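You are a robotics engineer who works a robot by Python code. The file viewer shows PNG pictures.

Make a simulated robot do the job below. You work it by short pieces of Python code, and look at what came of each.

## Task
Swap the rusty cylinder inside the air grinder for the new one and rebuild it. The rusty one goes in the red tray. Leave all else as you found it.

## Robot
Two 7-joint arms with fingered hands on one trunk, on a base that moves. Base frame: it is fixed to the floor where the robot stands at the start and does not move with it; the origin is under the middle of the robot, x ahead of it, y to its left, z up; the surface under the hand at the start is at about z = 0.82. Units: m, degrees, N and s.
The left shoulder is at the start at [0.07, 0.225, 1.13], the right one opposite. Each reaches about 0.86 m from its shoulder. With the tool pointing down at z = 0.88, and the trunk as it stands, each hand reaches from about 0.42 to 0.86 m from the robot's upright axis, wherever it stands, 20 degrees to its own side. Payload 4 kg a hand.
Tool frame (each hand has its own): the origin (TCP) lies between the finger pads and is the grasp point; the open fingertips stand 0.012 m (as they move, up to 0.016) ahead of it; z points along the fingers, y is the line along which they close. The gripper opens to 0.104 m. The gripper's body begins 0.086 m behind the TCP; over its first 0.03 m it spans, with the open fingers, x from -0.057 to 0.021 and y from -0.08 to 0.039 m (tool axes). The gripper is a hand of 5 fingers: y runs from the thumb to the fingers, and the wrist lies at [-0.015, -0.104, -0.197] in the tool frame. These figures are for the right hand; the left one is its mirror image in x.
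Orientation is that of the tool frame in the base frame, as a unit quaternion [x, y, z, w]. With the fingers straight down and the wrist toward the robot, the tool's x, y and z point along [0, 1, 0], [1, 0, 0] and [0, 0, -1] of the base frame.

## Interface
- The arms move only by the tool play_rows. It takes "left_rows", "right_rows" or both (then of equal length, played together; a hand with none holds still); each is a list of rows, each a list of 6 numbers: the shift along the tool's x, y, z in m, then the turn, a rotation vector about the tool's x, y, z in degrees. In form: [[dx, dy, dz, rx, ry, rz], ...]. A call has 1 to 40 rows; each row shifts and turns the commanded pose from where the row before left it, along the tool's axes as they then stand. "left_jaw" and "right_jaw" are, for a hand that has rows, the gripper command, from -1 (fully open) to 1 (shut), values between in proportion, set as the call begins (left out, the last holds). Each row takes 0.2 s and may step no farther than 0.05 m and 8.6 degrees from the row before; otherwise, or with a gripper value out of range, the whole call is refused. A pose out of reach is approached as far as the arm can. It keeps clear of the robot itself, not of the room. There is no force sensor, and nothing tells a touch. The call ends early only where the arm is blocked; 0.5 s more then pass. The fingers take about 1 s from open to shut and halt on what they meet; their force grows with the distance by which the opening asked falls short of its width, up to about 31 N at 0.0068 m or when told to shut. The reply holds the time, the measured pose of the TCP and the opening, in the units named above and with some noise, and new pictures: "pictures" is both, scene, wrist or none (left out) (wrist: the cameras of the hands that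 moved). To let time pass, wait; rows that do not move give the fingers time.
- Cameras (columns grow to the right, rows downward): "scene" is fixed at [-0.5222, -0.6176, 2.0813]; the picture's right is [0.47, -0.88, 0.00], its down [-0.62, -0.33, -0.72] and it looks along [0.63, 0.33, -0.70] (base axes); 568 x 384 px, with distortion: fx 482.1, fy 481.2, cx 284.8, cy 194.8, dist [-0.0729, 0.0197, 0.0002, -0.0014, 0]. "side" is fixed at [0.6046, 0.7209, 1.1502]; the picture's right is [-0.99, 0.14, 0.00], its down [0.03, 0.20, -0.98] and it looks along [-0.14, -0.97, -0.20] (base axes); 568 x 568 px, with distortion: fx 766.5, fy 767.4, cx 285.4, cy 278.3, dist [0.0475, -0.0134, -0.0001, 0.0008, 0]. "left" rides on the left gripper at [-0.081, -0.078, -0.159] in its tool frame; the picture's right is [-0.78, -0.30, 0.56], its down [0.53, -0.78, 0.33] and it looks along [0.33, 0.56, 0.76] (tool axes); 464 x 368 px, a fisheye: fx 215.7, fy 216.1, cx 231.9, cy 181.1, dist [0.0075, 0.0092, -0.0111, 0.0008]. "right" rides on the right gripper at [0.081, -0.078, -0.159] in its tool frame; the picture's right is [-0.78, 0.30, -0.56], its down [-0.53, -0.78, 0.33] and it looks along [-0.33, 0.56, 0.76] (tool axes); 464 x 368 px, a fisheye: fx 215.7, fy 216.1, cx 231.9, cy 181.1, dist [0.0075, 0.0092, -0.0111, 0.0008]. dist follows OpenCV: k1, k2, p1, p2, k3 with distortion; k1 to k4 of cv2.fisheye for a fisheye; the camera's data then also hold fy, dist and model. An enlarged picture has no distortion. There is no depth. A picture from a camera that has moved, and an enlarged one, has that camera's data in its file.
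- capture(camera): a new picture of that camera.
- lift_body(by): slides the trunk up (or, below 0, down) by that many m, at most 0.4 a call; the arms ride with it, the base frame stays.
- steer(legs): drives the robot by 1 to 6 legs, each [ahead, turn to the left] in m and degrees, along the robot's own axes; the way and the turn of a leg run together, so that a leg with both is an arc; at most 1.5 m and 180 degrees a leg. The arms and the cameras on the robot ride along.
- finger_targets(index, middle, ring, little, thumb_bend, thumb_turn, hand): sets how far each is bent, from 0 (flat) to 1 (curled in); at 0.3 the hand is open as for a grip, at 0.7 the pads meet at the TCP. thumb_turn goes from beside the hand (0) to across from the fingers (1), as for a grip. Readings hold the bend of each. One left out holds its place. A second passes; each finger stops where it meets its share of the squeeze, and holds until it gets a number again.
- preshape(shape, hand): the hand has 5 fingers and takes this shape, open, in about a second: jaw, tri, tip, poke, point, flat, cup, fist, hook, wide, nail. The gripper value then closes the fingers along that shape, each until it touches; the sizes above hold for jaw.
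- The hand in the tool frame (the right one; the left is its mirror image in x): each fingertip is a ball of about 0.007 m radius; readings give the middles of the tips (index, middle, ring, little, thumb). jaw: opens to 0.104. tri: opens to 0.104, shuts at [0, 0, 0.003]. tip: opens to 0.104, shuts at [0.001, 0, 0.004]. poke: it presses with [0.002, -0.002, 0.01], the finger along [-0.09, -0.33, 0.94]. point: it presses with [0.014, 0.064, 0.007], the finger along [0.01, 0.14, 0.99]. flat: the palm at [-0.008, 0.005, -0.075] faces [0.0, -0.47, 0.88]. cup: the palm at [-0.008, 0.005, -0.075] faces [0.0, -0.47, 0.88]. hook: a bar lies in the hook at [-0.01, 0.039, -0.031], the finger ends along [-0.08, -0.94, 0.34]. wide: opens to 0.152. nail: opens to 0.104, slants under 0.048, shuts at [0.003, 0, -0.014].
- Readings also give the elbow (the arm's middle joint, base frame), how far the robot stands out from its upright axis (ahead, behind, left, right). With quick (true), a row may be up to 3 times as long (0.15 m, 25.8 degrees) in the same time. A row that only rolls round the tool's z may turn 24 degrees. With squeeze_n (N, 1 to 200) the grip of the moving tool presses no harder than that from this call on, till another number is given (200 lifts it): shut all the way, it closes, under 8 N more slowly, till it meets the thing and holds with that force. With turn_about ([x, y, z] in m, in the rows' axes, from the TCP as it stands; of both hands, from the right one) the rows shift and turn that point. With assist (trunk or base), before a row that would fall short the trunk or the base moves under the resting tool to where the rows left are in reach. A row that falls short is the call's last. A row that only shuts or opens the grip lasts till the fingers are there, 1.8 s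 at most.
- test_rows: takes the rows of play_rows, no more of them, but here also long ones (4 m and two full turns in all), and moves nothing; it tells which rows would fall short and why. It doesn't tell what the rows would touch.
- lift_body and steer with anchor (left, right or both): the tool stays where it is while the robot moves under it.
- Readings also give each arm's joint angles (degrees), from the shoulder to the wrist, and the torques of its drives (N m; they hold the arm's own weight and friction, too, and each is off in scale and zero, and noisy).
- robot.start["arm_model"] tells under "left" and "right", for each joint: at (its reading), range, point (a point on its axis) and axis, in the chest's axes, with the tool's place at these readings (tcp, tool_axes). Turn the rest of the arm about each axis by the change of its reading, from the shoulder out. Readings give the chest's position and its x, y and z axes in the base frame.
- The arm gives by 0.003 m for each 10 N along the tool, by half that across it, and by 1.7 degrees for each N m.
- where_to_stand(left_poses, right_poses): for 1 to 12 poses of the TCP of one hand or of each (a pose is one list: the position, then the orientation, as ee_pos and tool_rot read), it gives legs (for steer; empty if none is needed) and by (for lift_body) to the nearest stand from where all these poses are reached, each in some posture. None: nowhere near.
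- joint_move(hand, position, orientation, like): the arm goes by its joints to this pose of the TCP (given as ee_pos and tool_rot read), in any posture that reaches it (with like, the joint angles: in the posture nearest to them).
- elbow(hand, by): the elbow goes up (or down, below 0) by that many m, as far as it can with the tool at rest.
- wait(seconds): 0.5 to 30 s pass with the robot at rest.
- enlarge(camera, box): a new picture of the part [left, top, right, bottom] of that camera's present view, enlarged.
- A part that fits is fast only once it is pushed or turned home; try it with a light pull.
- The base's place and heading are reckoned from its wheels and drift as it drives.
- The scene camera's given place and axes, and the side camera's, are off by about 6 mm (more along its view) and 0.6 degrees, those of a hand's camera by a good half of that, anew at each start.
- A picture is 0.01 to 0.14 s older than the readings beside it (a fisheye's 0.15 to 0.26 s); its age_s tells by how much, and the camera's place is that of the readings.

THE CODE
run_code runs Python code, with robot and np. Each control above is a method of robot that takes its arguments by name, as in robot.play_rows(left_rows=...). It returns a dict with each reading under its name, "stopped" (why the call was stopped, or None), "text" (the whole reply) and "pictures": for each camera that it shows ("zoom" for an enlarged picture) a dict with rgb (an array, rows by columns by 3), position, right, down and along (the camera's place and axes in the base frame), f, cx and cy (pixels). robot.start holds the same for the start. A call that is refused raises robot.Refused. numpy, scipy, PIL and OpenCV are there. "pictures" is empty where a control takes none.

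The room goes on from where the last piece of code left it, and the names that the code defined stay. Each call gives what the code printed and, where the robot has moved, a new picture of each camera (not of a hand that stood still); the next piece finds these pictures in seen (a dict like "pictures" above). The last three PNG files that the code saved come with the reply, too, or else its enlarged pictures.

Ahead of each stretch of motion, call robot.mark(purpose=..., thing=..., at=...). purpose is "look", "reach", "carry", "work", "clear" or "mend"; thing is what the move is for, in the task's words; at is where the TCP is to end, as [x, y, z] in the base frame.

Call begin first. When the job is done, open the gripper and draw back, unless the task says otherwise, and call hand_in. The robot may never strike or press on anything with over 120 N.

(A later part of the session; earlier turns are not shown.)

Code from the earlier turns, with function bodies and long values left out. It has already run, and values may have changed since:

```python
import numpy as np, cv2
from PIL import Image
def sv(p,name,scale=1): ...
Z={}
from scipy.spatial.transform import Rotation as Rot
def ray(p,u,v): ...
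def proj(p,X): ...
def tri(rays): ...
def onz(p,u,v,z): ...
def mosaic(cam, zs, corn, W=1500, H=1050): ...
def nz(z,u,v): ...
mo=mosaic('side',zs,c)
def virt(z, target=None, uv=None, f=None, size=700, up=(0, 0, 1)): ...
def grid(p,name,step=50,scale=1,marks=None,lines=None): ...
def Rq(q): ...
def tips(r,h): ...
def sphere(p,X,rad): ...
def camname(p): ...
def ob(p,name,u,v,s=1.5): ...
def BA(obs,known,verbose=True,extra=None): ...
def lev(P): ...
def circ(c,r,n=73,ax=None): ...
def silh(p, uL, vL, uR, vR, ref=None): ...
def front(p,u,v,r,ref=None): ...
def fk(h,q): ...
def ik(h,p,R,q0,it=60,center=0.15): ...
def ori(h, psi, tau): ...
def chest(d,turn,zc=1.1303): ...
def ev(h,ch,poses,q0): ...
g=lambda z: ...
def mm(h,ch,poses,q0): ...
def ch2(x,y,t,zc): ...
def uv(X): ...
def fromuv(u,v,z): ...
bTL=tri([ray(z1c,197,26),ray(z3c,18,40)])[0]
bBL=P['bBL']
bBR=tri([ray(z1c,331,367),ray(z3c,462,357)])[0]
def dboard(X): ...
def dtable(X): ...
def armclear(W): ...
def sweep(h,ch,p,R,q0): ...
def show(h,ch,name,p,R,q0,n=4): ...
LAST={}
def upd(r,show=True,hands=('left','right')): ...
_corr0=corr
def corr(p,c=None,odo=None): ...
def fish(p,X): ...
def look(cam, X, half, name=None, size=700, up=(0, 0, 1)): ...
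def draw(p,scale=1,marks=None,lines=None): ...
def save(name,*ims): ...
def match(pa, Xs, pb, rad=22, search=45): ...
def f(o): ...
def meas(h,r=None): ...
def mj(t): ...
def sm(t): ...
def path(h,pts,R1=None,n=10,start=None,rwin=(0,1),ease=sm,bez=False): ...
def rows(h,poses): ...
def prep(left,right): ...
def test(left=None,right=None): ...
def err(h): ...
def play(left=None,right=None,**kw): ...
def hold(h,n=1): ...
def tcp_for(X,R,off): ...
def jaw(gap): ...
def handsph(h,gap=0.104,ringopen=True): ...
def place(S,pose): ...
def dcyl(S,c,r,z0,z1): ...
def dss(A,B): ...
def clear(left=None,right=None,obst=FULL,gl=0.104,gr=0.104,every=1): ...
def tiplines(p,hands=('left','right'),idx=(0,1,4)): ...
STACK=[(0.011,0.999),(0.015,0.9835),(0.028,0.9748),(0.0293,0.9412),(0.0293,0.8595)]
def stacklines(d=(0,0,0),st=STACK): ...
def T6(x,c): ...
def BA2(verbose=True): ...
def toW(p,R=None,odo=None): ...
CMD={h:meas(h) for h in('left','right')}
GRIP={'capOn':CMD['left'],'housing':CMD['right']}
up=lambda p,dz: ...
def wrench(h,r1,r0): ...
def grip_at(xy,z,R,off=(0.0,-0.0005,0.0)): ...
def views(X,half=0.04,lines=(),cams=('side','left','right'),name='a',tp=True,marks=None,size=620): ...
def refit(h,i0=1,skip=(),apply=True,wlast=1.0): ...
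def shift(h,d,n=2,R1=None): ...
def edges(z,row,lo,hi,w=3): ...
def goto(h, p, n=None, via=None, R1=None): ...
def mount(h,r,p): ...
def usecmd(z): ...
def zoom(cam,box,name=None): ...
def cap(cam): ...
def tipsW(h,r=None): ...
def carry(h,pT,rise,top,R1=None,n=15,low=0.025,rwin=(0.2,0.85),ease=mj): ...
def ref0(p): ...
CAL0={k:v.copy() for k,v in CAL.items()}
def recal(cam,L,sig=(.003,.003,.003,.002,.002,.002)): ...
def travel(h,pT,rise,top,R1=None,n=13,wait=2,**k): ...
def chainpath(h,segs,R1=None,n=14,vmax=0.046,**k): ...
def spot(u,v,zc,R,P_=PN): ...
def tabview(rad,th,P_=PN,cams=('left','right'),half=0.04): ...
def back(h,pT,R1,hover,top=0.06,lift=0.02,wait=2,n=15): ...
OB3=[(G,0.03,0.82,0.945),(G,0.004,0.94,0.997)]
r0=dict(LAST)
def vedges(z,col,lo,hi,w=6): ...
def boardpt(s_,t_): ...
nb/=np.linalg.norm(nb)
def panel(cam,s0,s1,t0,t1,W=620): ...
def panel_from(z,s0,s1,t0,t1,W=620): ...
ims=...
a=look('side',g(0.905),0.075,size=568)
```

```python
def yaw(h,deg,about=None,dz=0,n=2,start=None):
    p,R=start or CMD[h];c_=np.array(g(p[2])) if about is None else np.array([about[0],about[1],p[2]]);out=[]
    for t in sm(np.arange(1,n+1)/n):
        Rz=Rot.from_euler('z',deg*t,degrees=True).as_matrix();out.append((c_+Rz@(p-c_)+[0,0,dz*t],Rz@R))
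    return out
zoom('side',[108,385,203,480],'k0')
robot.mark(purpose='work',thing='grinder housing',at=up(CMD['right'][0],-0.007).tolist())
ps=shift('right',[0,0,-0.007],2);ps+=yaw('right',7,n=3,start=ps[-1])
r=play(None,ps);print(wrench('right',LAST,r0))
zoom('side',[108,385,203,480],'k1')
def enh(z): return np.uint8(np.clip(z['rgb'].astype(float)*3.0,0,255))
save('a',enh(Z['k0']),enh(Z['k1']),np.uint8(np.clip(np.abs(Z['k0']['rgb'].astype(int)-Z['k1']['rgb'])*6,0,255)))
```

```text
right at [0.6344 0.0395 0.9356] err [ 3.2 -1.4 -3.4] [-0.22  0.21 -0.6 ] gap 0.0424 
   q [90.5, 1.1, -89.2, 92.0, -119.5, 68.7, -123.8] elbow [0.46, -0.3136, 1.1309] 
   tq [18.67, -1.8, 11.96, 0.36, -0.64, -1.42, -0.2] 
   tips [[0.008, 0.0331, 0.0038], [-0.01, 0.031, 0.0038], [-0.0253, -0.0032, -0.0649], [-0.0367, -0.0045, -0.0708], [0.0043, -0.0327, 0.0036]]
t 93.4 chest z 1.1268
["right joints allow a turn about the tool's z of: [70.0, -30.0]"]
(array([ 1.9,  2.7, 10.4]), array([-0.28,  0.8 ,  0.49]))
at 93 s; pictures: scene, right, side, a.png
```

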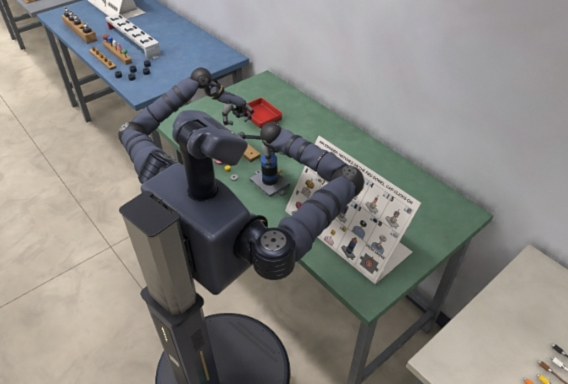

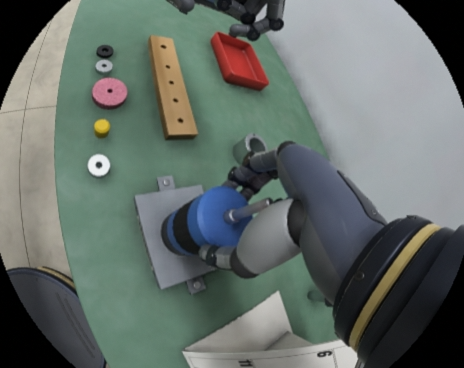

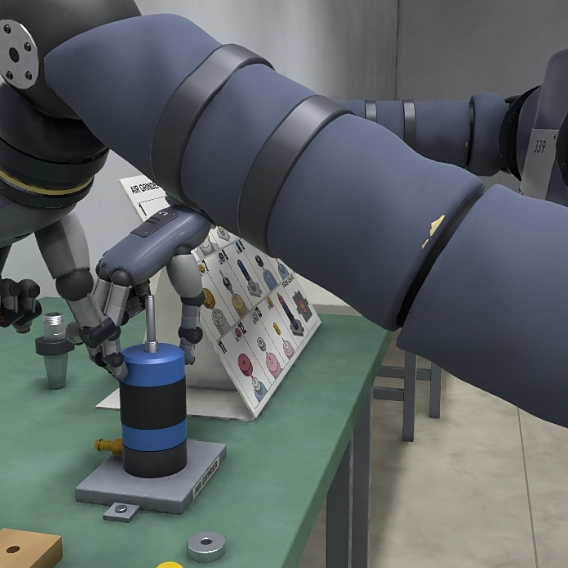

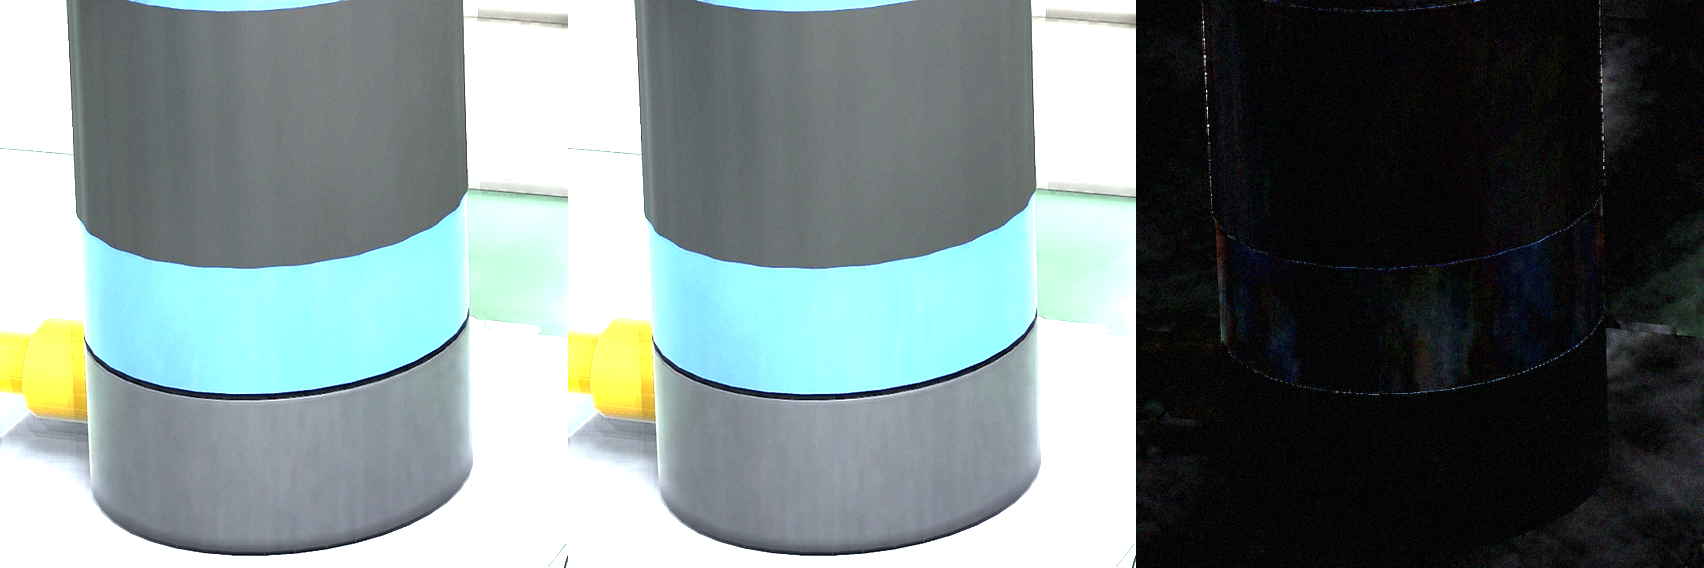

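```python
robot.mark(purpose='work',thing='grinder housing',at=up(GRIP['H_on'][0],0.018).tolist())
ps=yaw('right',-7,n=2,dz=0.002);ps+=path('right',[up(GRIP['H_on'][0],0.018)+[0.001,0,0]],start=ps[-1],n=5)
r=play(None,ps,squeeze_n=200);print(wrench('right',LAST,r0))
zoom('side',[108,385,203,480],'k2')
a=look('side',g(0.905),0.075,size=568)
save('a',Z['k2']['rgb'],draw(a))
```

```text
right at [0.6336 0.04   0.9397] err [  1.4  -1.1 -13.3] [-0.56  0.47  0.01] gap 0.0404 
   q [91.6, -0.6, -89.4, 91.9, -120.7, 72.9, -116.5] elbow [0.4578, -0.3039, 1.1356] 
   tq [29.48, 0.39, 20.16, -1.19, -3.23, -2.01, 0.24] 
   tips [[0.0104, 0.0322, 0.0037], [-0.0074, 0.0324, 0.0055], [-0.0253, -0.0032, -0.0649], [-0.0367, -0.0045, -0.0708], [-0.0008, -0.033, 0.0035]]
t 95.0 chest z 1.1264
["right joints allow a turn about the tool's z of: [60.0, -40.0]"]
(array([ 3.2,  0.8, 32.8]), array([-0.25,  0.39, -0.04]))
at 95 s; pictures: scene, right, side, a.png
```

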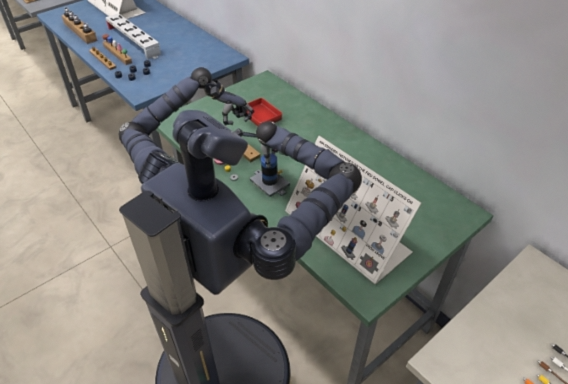

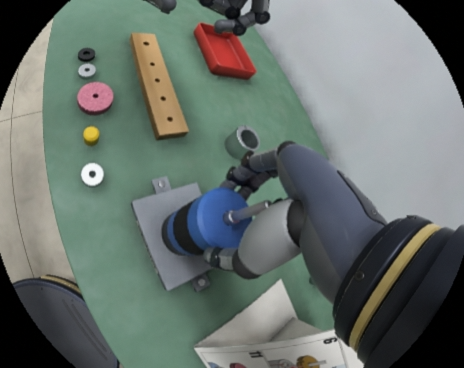

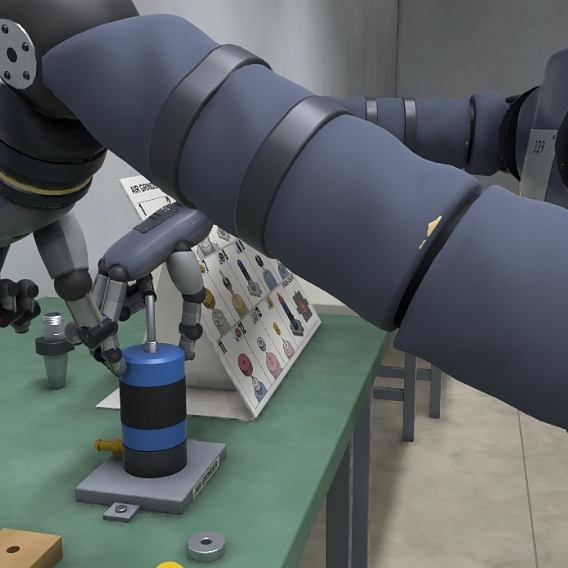

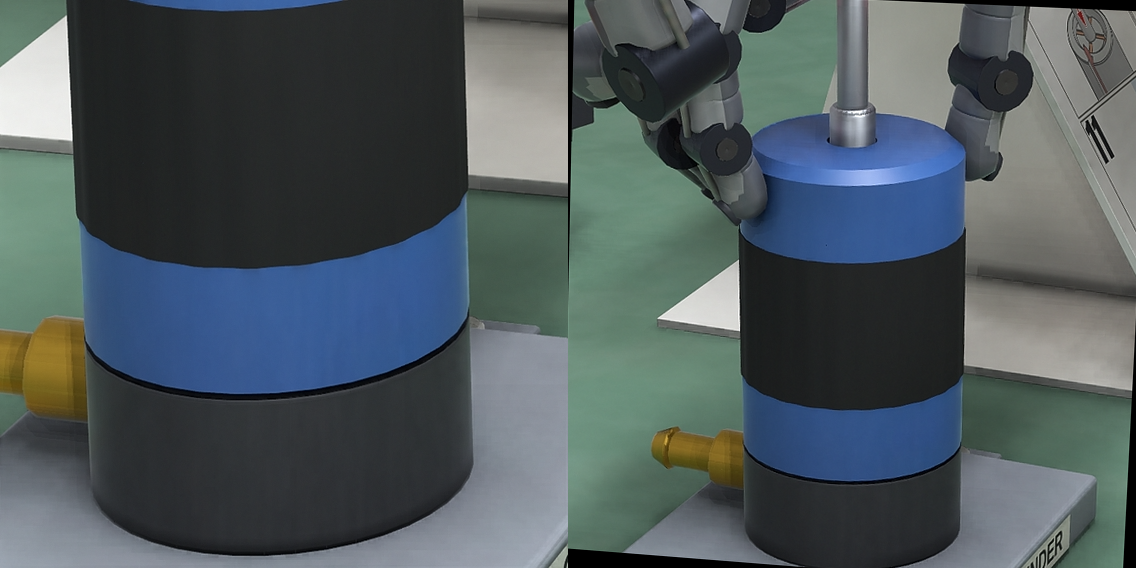

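```python
def prof(z,kind):
    im=z['rgb'].astype(float);B=im[...,2]-0.5*(im[...,0]+im[...,1])
    return B
def band(z,cols,lo,hi,rise=True):
    B=prof(z,0);out=[]
    for c_ in cols:
        p=B[lo:hi,c_-2:c_+3].mean(1);gq=np.diff(p)*(1 if rise else -1);i=gq.argmax();w=np.clip(gq[max(i-3,0):i+4],0,None)
        out.append(lo+(w*np.arange(max(i-3,0),max(i-3,0)+len(w))).sum()/w.sum())
    return np.array(out)
cols=np.arange(95,462,4)
def sil(z,rows_,lo,hi):
    im=z['rgb'].astype(float).mean(2);out=[]
    for r_ in rows_:
        p=im[r_-2:r_+3,lo:hi].mean(0);gq=np.abs(np.diff(p));i=gq.argmax();a_=max(i-3,0);w=gq[a_:i+4];out.append(lo+(w*np.arange(a_,a_+len(w))).sum()/w.sum())
    return np.array(out)
for ref,ks,rg in(('k0',('k1','k2'),(190,290)),('s4b',('s4c','s4d'),(100,200))):
    b0=band(Z[ref],cols,*rg);e0=band(Z[ref],cols,rg[0]+120,rg[1]+120,False)
    for k in ks:
        d1=band(Z[k],cols,*rg)-b0;d2=band(Z[k],cols,rg[0]+120,rg[1]+120,False)-e0
        print(ref,k,'band',np.round(np.polyfit((cols-278)/190,d1,1),2),np.round(d1.std(),2),'bottom',np.round(np.polyfit((cols-278)/190,d2,1),2),'sil',np.round((sil(Z[k],range(10,90,5),55,95)-sil(Z[ref],range(10,90,5),55,95)).mean(),2),np.round((sil(Z[k],range(10,90,5),450,485)-sil(Z[ref],range(10,90,5),450,485)).mean(),2))
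a=look('left',g(0.875),0.055,size=620);b=look('right',g(0.875),0.06,size=620);c=look('scene',g(0.89),0.075,size=620)
save('a',*[np.uint8(np.clip(255*(p['rgb']/255.)**0.65,0,255)) for p in(a,b,c)])
```

```text
k0 k1 band [0.03 0.16] 0.08 bottom [0.01 0.12] sil 0.12 0.12
k0 k2 band [-0.01 -0.05] 0.11 bottom [ 0.01 -0.07] sil 0.09 0.09
s4b s4c band [0.05 0.15] 0.11 bottom [-0.02  0.14] sil -0.0 0.02
s4b s4d band [-0.02  0.01] 0.06 bottom [-0.06 -0.  ] sil -0.04 -0.01
at 95 s; pictures: a.png
```

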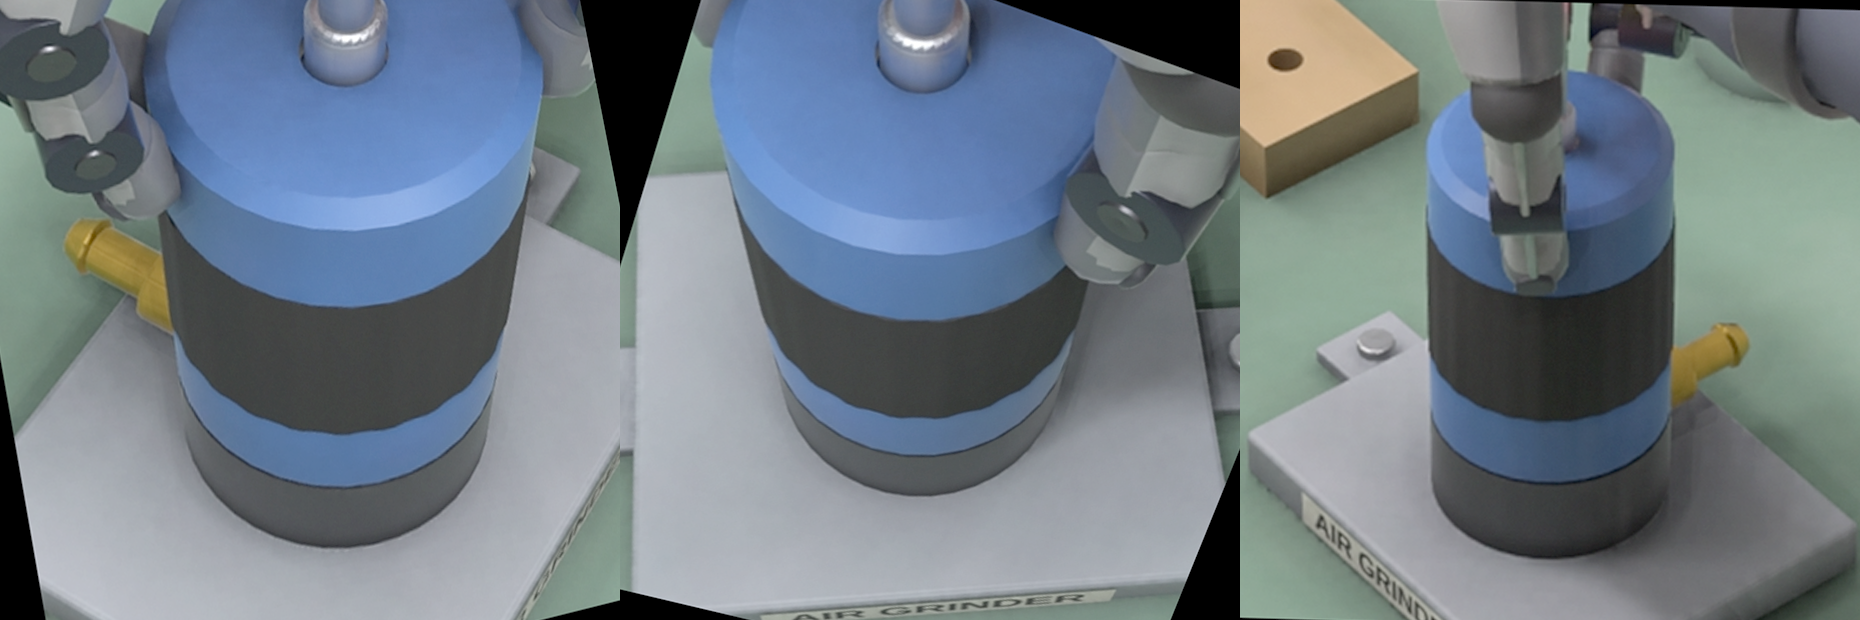

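```python
robot.mark(purpose='work',thing='grinder housing',at=up(GRIP['H_on'][0],0.005).tolist())
ps=path('right',[up(GRIP['H_on'][0],0.0045)+[0.001,0,0]],n=3);ps+=yaw('right',22,n=5,start=ps[-1])
r=play(None,ps);print(wrench('right',LAST,r0))
zoom('side',[108,385,203,480],'k3')
d1=band(Z['k3'],cols,190,290)-band(Z['k0'],cols,190,290);print(np.round(np.polyfit((cols-278)/190,d1,1),2),d1.std())
a=look('side',g(0.905),0.075,size=568)
save('a',Z['k3']['rgb'],draw(a),np.uint8(np.clip(np.abs(Z['k0']['rgb'].astype(int)-Z['k3']['rgb'])*6,0,255)))
```

```text
right at [0.6341 0.0405 0.9388] err [ 1.8 -0.5 -0.7] [-0.18  0.16 -0.51] gap 0.0405 
   q [89.8, 3.3, -88.0, 90.0, -111.3, 61.3, -143.4] elbow [0.457, -0.329, 1.1226] 
   tq [18.58, -1.95, 12.26, -0.38, -0.61, -1.61, -0.11] 
   tips [[0.0091, 0.0316, 0.0037], [-0.0098, 0.0318, 0.0043], [-0.0253, -0.0032, -0.0649], [-0.0367, -0.0045, -0.0708], [0.0, -0.0329, 0.0031]]
t 97.1 chest z 1.1265
["right joints allow a turn about the tool's z of: [80.0, -10.0]"]
(array([ 5. ,  4.7, 10.1]), array([-0.61,  1.08,  0.49]))
[-0.05 -0.34] 0.6226935314482399
at 97 s; pictures: scene, right, side, a.png
```

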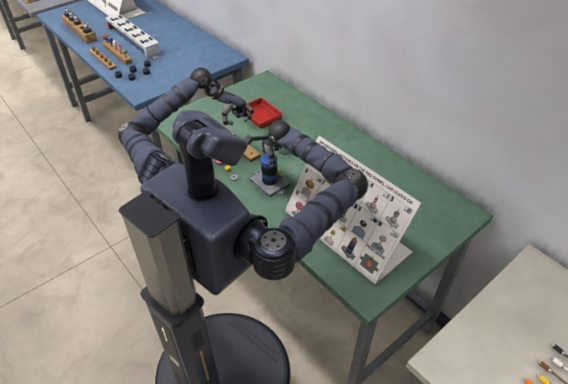

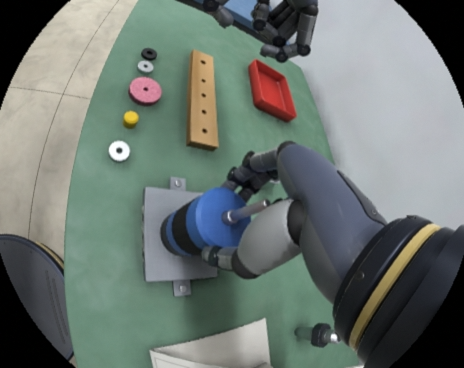

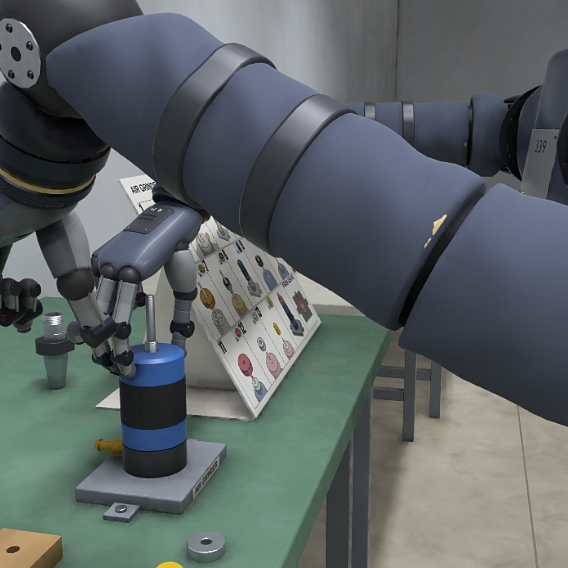

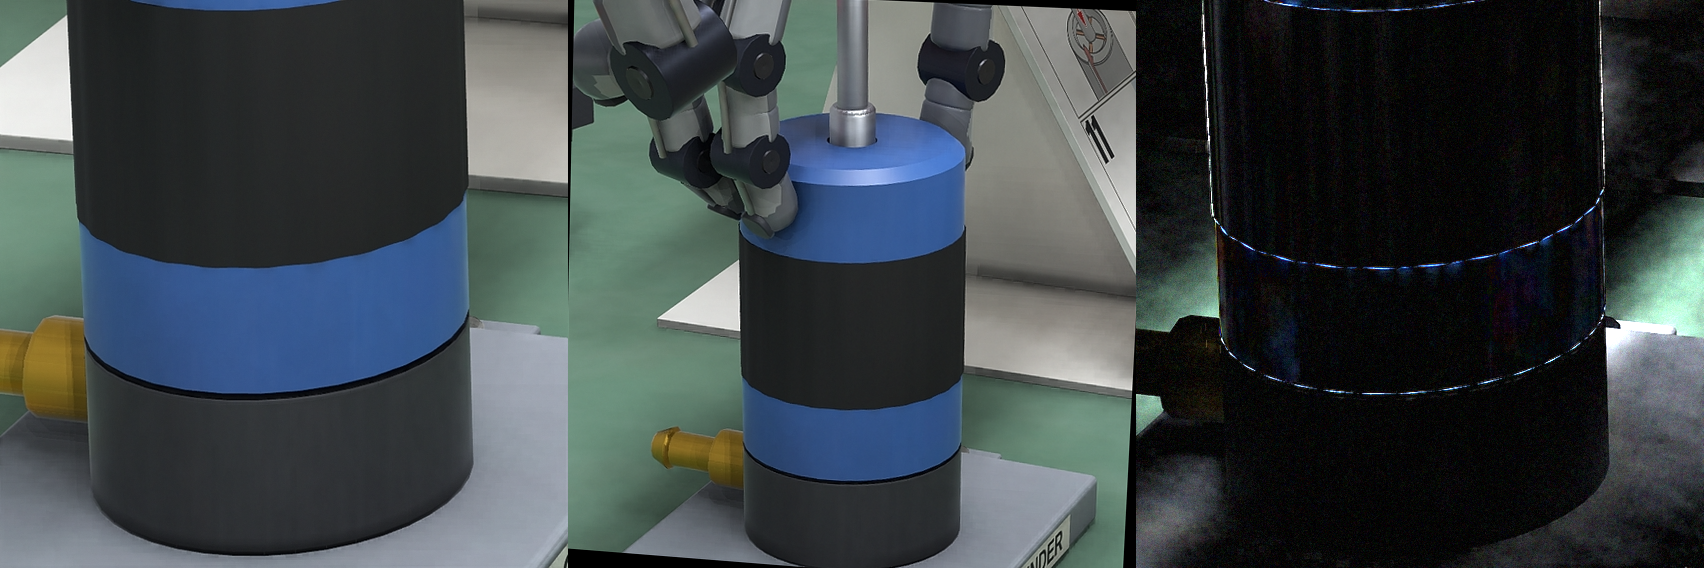

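```python
r0b=dict(LAST)
robot.mark(purpose='work',thing='grinder housing',at=up(CMD['right'][0],0.004).tolist())
r=play(None,shift('right',[0,0,0.004],2));print(wrench('right',LAST,r0b))
zoom('side',[108,385,203,480],'k4')
d1=band(Z['k4'],cols,170,290)-band(Z['k3'],cols,170,290);print(np.round(np.polyfit((cols-278)/190,d1,1),2),d1.std())
save('a',Z['k3']['rgb'],Z['k4']['rgb'])
```

```text
right at [0.633 0.042 0.939] err [ 0.7  1.  -4.5] [-0.3   0.46 -0.26] gap 0.0396 
   q [89.9, 3.2, -87.9, 89.8, -110.8, 61.4, -143.8] elbow [0.4579, -0.3259, 1.1288] 
   tq [20.49, -1.35, 13.21, -1.19, -1.06, -1.79, 0.05] 
   tips [[0.011, 0.0304, 0.0038], [-0.0075, 0.032, 0.0034], [-0.0253, -0.0032, -0.0649], [-0.0367, -0.0045, -0.0708], [-0.0058, -0.032, 0.0037]]
t 97.7 chest z 1.1264
["right joints allow a turn about the tool's z of: [80.0, -10.0]"]
(array([1.8, 0.4, 2.7]), array([-0.12,  0.01, -0.25]))
[-0.05 -0.27] 0.917898815923521
at 98 s; pictures: scene, side, a.png
```

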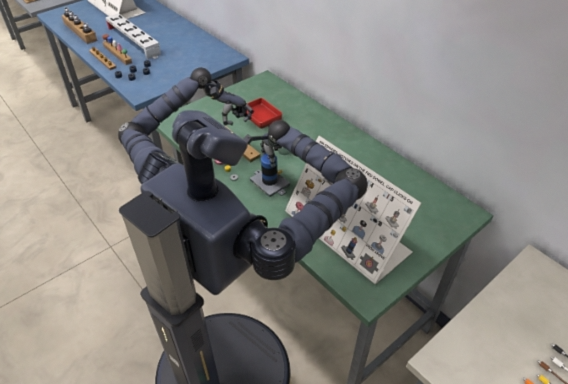

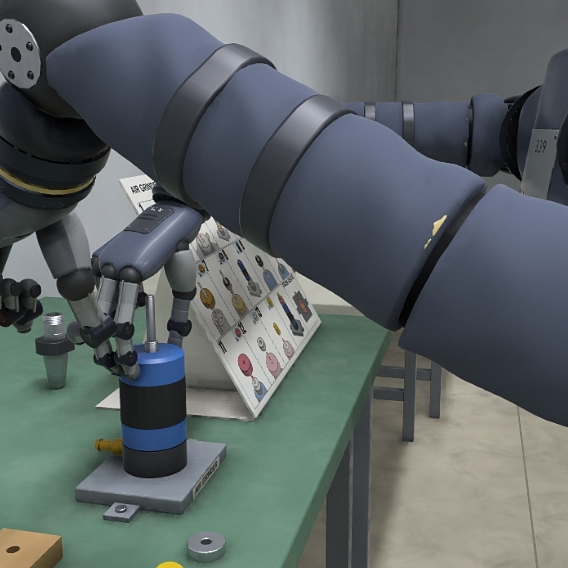

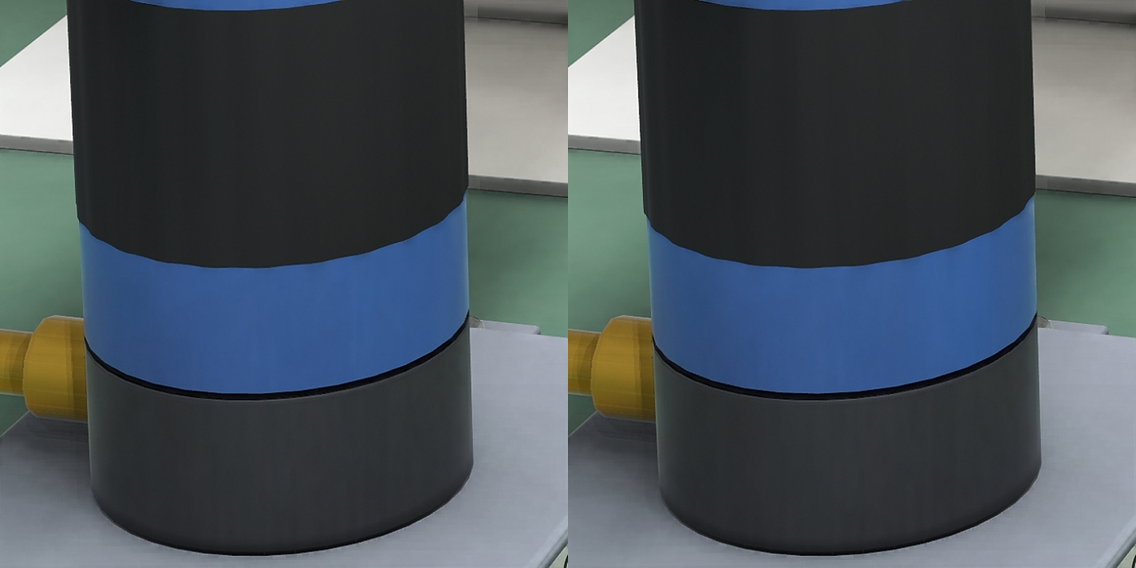

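```python
def Rpose(psi,z=0.935,off=(0,0)):
    R=ori('right',psi,0);p=np.array(g(z))-R@np.array([0,0.0003,0])+[off[0],off[1],0];return p,R
def psi_of(R): return np.degrees(np.arctan2(R[1,1],R[0,1]))
def arc(h,psi1,z1,n,off=(0,0),start=None):
    p0,R0=start or CMD[h];psi0=psi_of(R0);p1,R1=Rpose(psi1,z1,off);out=[]
    E0=R0@ori(h,psi0,0).T
    # trapezoid speed profile
    w=np.minimum(np.minimum(np.arange(1,n+1),np.arange(n,0,-1)),2.2);t=np.cumsum(w)/w.sum()
    for s_ in t: out.append((p0+(p1-p0)*s_,Rot.from_euler('z',(psi1-psi0)*s_,degrees=True).as_matrix()@R0))
    return out
print(psi_of(CMD['right'][1]),CMD['right'][0])
for ps_ in(-38,-50,-60):
    pr=arc('right',ps_,0.935,15);print(ps_);test(None,pr+arc('right',56,0.938,17,start=pr[-1]))
clear(None,arc('right',-50,0.935,14),obst=OB3,gl=0.04,gr=0.07,every=3)
ch=(np.array(LAST['chest position']),np.array(LAST['chest axes']).T)
for ps_ in(-60,-45,50,65,80): show('right',ch,str(ps_),*Rpose(ps_),LAST['right_joint angles'])
```

```text
41.89529750792222 [0.63226546 0.04100988 0.94349983]
-38
right_rows 32 max step 0.0006 5.98
every row is in reach
right fingertips at the last pose, as now bent (base frame): [[0.641, 0.076, 0.935], [0.658, 0.067, 0.935], [0.652, 0.027, 1.004], [0.661, 0.02, 1.009], [0.621, 0.015, 0.936]]
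-50
right_rows 32 max step 0.0006 6.74
right hand would fall short: row 15 (row 15: the arm would meet the robot's body; short by 0.001 m and 3.0 degrees; another posture of the arm reaches the last pose; with assist the robot looks for a place from which the rows are in reach)
right fingertips at the last pose, as now bent (base frame): [[0.641, 0.076, 0.935], [0.658, 0.067, 0.935], [0.652, 0.027, 1.004], [0.661, 0.02, 1.009], [0.621, 0.015, 0.936]]
-60
right_rows 32 max step 0.0006 7.42
right hand would fall short: row 14, 15, 31, 32 (row 14: the arm would meet the robot's body; short by 0.001 m and 7.0 degrees; another posture of the arm reaches the last pose; with assist the robot looks for a place from which the rows are in reach)
right fingertips at the last pose, as now bent (base frame): [[0.641, 0.076, 0.935], [0.658, 0.067, 0.935], [0.652, 0.027, 1.004], [0.661, 0.02, 1.009], [0.621, 0.015, 0.936]]
 0 hands   86 | R [0.632 0.041 0.943] board   84 table  112 obst    4
 3 hands   97 | R [0.632 0.041 0.941] board   97 table  110 obst    4
 6 hands   75 | R [0.632 0.041 0.939] board   98 table  108 obst    3
 9 hands   54 | R [0.632 0.041 0.937] board   84 table  106 obst    3
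12 hands   46 | R [0.632 0.041 0.935] board   68 table  104 obst    3
13 hands   41 | R [0.632 0.041 0.935] board   67 table  104 obst    3
-60 unreachable
-45: wrist [0.55 0.1  1.13] best q [89, -20, -88, 71, -124, 111, -64] | [ez 1.10 m1/j6 c10] [ez 1.12 m3/j2 c11] [ez 1.17 m3/j2 c13] [ez 1.21 m1/j2 c15]
50: wrist [ 0.58 -0.05  1.13] best q [107, 2, -109, 89, -89, 39, -152] | [ez 1.31 m2/j7 c7] [ez 1.28 m16/j7 c7] [ez 1.22 m20/j7 c7] [ez 1.09 m14/j7 c6] [ez 0.98 m1/j7 c4]
65 unreachable
80 unreachable
at 98 s; pictures: scene, side
```

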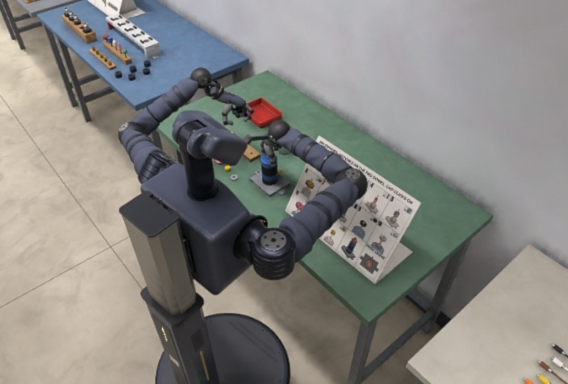

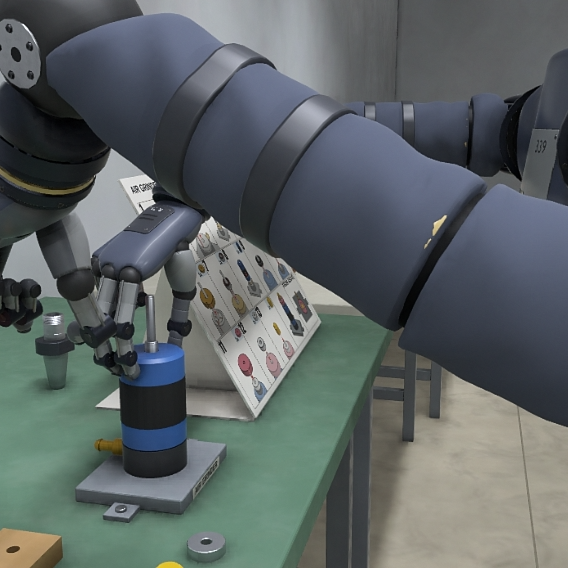

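```python
TURN=29.0
def seam(name):
    zoom('side',[108,385,203,480],name)
    d1=band(Z[name],cols,120,290)-band(Z['k1'],cols,120,290);f_=np.polyfit((cols-278)/190,d1,1)
    print('rise mm',round(-f_[1]/6.45/0.93,2),'tilt px',round(f_[0],2));return -f_[1]/6.45/0.93
robot.mark(purpose='work',thing='grinder housing',at=Rpose(-36)[0].tolist())
ps=shift('right',[0,0,-0.004],1);ps+=[ps[-1]];ps+=arc('right',-36,0.935,12,start=ps[-1])
r=play(None,ps,right_jaw=jaw(0.074))
b=look('right',g(0.945),0.06,size=600);c=look('side',g(0.945),0.06,size=600);d=look('left',g(0.945),0.06,size=600)
save('a',*[draw(p,lines=stacklines(st=STACK[3:4])+tiplines(p,('right',))) for p in(b,c,d)]);seam('k5')
```

```text
right at [0.6313 0.0412 0.9351] err [-1.  -0.1  0.1] [-0.13  0.07  0.05] gap 0.0743 
   q [91.7, -17.6, -90.9, 75.2, -122.0, 104.2, -69.3] elbow [0.4642, -0.205, 1.1366] 
   tq [14.83, -0.42, 6.73, -1.03, -0.69, 0.4, -0.11] 
   tips [[0.0092, 0.0439, 0.0038], [-0.0082, 0.0439, 0.0034], [-0.0247, -0.0073, -0.0546], [-0.0358, -0.0083, -0.0624], [-0.0008, -0.0457, 0.0035]]
t 100.9 chest z 1.128
["right joints allow a turn about the tool's z of: [10.0, -90.0]"]
rise mm 0.11 tilt px -0.15
at 101 s; pictures: scene, right, side, a.png
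```

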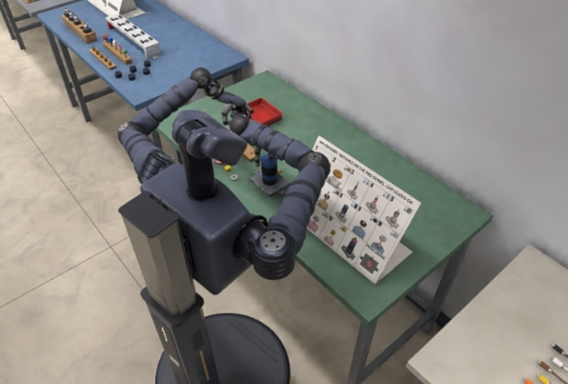

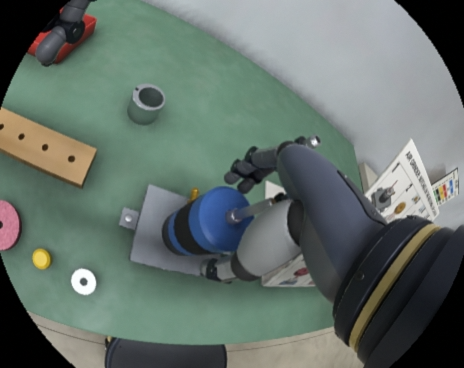

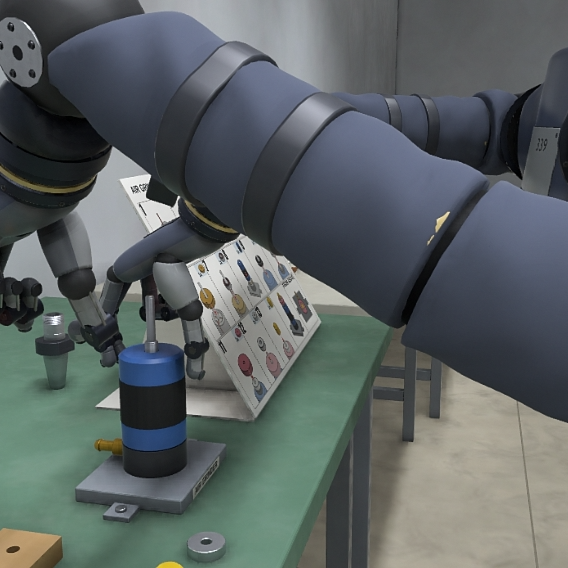

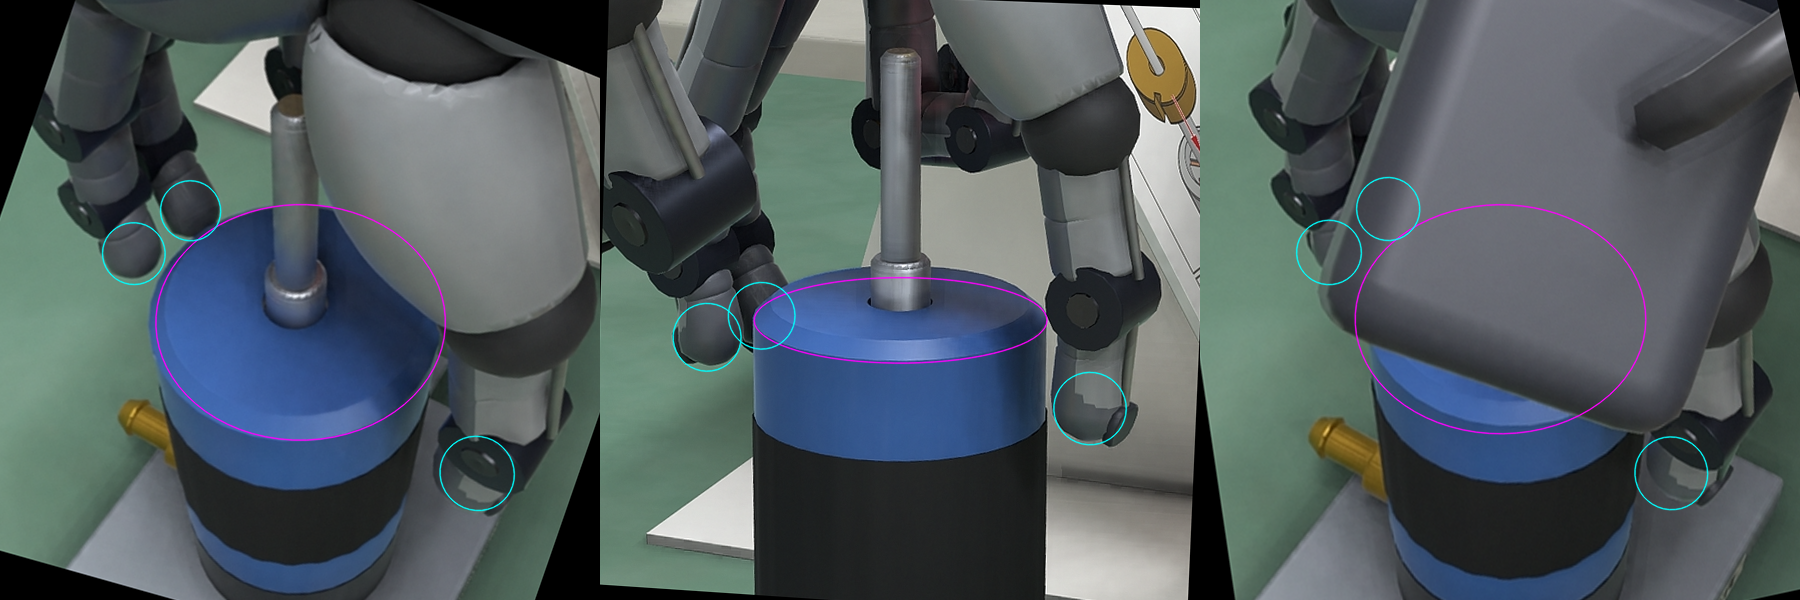

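```python
ps=hold('right',2)+arc('right',54,0.938,13)
r=play(None,ps,right_jaw=1,squeeze_n=16);TURN+=90
seam('k6');b=look('right',g(0.945),0.06,size=568)
save('a',Z['k6']['rgb'],draw(b,lines=stacklines(st=STACK[3:4])))
```

```text
right at [0.6335 0.0418 0.9371] err [ 1.2  0.9 -0.9] [-0.05 -0.02 -0.2 ] gap 0.0494 
   q [88.5, 4.1, -87.4, 86.8, -102.6, 57.0, -161.9] elbow [0.4567, -0.3299, 1.1221] 
   tq [18.31, -2.43, 11.8, 0.54, 0.15, -1.6, 0.02] 
   tips [[0.0092, 0.0317, 0.0042], [-0.0091, 0.031, 0.0039], [-0.0257, -0.0046, -0.0658], [-0.0362, -0.005, -0.0711], [0.0005, -0.0357, 0.0029]]
t 105.3 chest z 1.1298
["right joints allow a turn about the tool's z of: [100.0, 0.0]"]
rise mm 0.5 tilt px -0.22
at 105 s; pictures: scene, right, side, a.png
```

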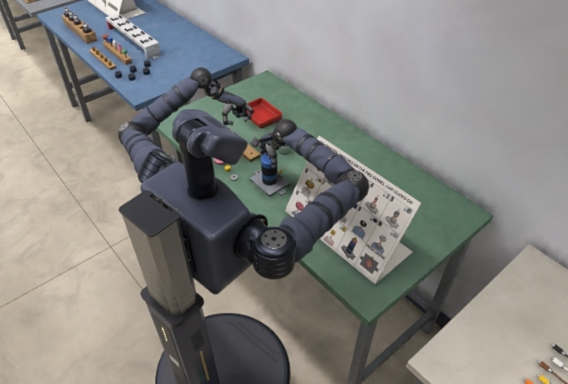

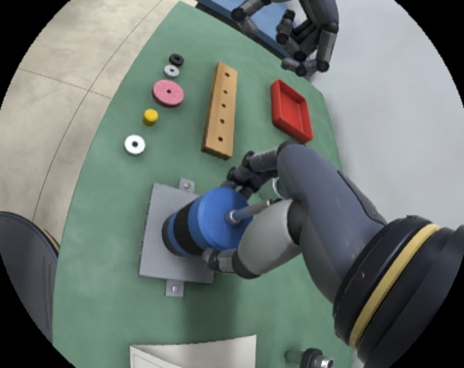

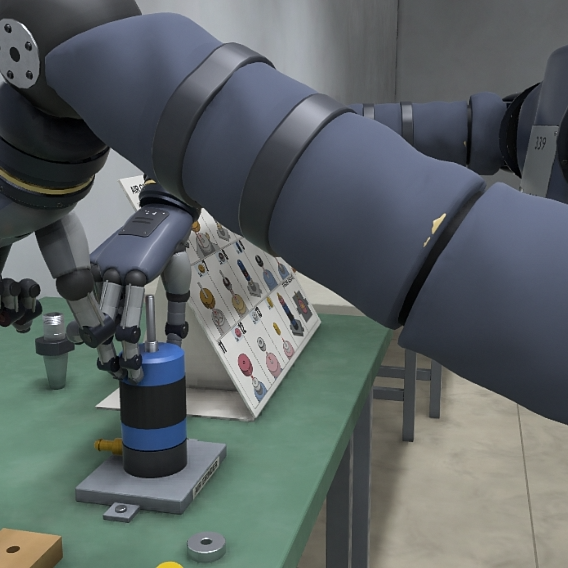

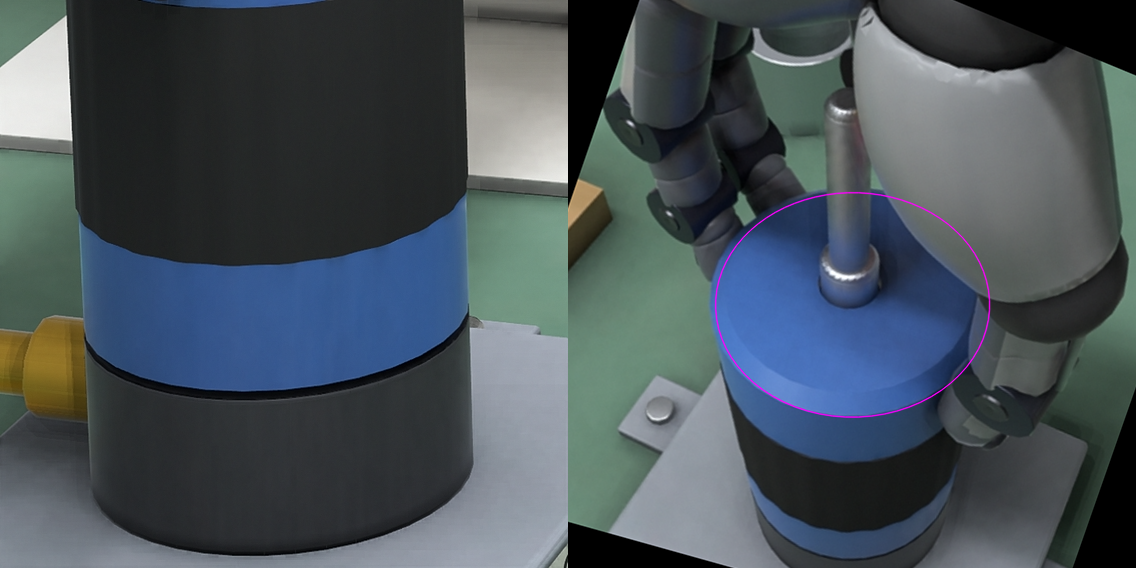

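```python
def stroke_out():
    global TURN
    z0=0.935+TURN/360*0.0015
    ps=shift('right',[0,0,-0.0025],1);ps+=[ps[-1]];ps+=arc('right',-36,z0,13,start=ps[-1])
    k=prep(None,ps);r=upd(robot.play_rows(**k,right_jaw=jaw(0.072)),False);CMD['right']=ps[-1]
    if r['stopped']: return None
    ps=hold('right',1)+arc('right',54,z0+0.0035,13)
    k=prep(None,ps);r=upd(robot.play_rows(**k,right_jaw=1,squeeze_n=16),False);CMD['right']=ps[-1];TURN+=90
    print('turn',TURN,'expected',round(TURN/360*1.5,2),'err',*err('right'),r['right_fingertips'][4],r['right_finger_gap'])
    return seam('k7')-TURN/360*1.5
for i in range(3):
    ex=stroke_out()
    if ex is None or abs(ex)>0.25: break
b=look('right',g(0.945),0.06,size=568)
save('a',Z['k7']['rgb'],draw(b,lines=stacklines(st=STACK[3:4])))
```

```text
turn 209.0 expected 0.87 err [ 1.  -0.  -1.2] [ 0.23  0.12 -0.09] [-0.0003, -0.0336, 0.0027] 0.0501
rise mm 0.9 tilt px -0.21
turn 299.0 expected 1.25 err [ 2.6  0.5 -1.6] [-0.31 -0.06 -0.09] [-0.0005, -0.0348, 0.0026] 0.0498
rise mm 1.29 tilt px -0.21
turn 389.0 expected 1.62 err [ 0.5  0.2 -1.8] [ 0.02  0.19 -0.2 ] [0.0003, -0.0338, 0.0029] 0.0498
rise mm 1.69 tilt px -0.3
at 128 s; pictures: scene, side, a.png
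```

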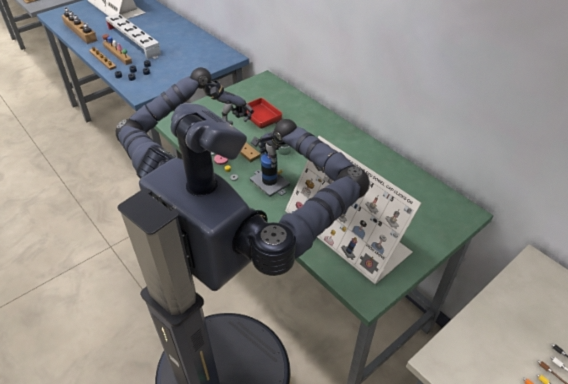

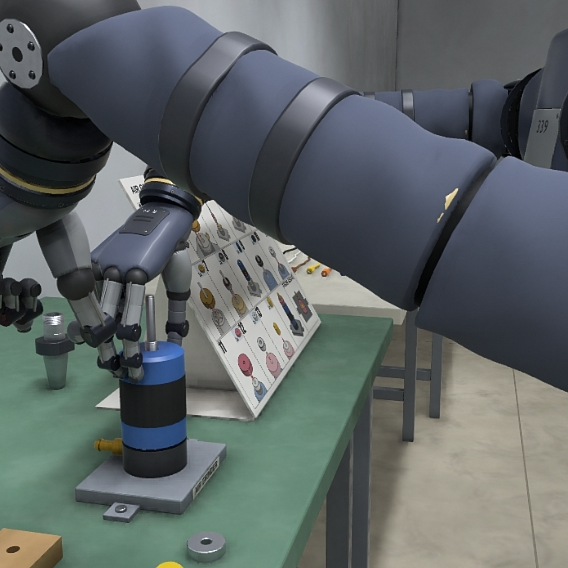

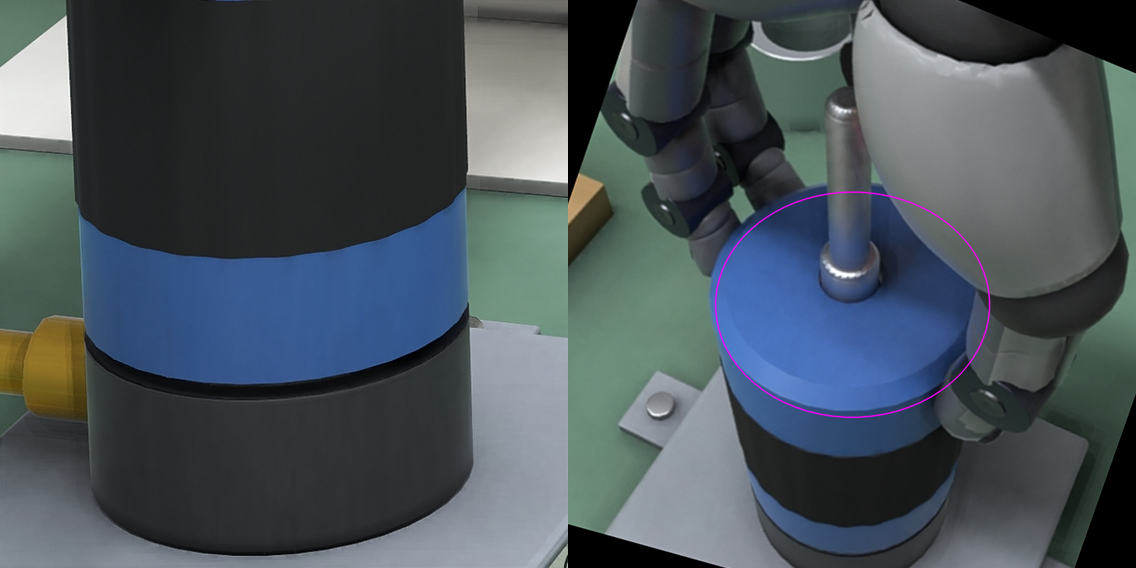

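```python
print(LAST['chest position'],LAST['right_elbow'],LAST['right_joint angles'])
last=1.69
for i in range(4):
    ex=stroke_out()
    if ex is None: break
    now=ex+TURN/360*1.5
    if abs(now-last-0.39)>0.15: break
    last=now
print(LAST['chest position'],LAST['right_elbow'],LAST['right_joint angles'])
b=look('right',g(0.945),0.06,size=568)
save('a',Z['k7']['rgb'],draw(b,lines=stacklines(st=STACK[3:4])))
```

```text
[0.1203, -0.014, 1.1463] [0.4536, -0.3309, 1.1389] [88.3, 4.2, -89.9, 86.7, -102.7, 54.5, -161.5]
turn 479.0 expected 2.0 err [ 2.1 -0.  -3.1] [ 0.02  0.19 -0.2 ] [-0.0004, -0.0344, 0.0025] 0.0494
rise mm 2.07 tilt px -0.37
turn 569.0 expected 2.37 err [ 0.5  0.7 -2.2] [ 0.09  0.05 -0.2 ] [0.0, -0.034, 0.0032] 0.0492
rise mm 2.44 tilt px -0.28
turn 659.0 expected 2.75 err [ 0.1 -0.3 -3.9] [-0.13  0.12 -0.09] [-0.0015, -0.0327, 0.0034] 0.0496
rise mm 2.82 tilt px -0.3
turn 749.0 expected 3.12 err [ 1.4  0.8 -3.8] [-0.16  0.01 -0.2 ] [-0.0003, -0.0338, 0.0034] 0.0496
rise mm 3.21 tilt px -0.44
[0.1203, -0.0153, 1.1463] [0.456, -0.3311, 1.1402] [88.7, 4.1, -90.3, 87.0, -102.7, 54.2, -161.1]
at 158 s; pictures: scene, side, a.png
```

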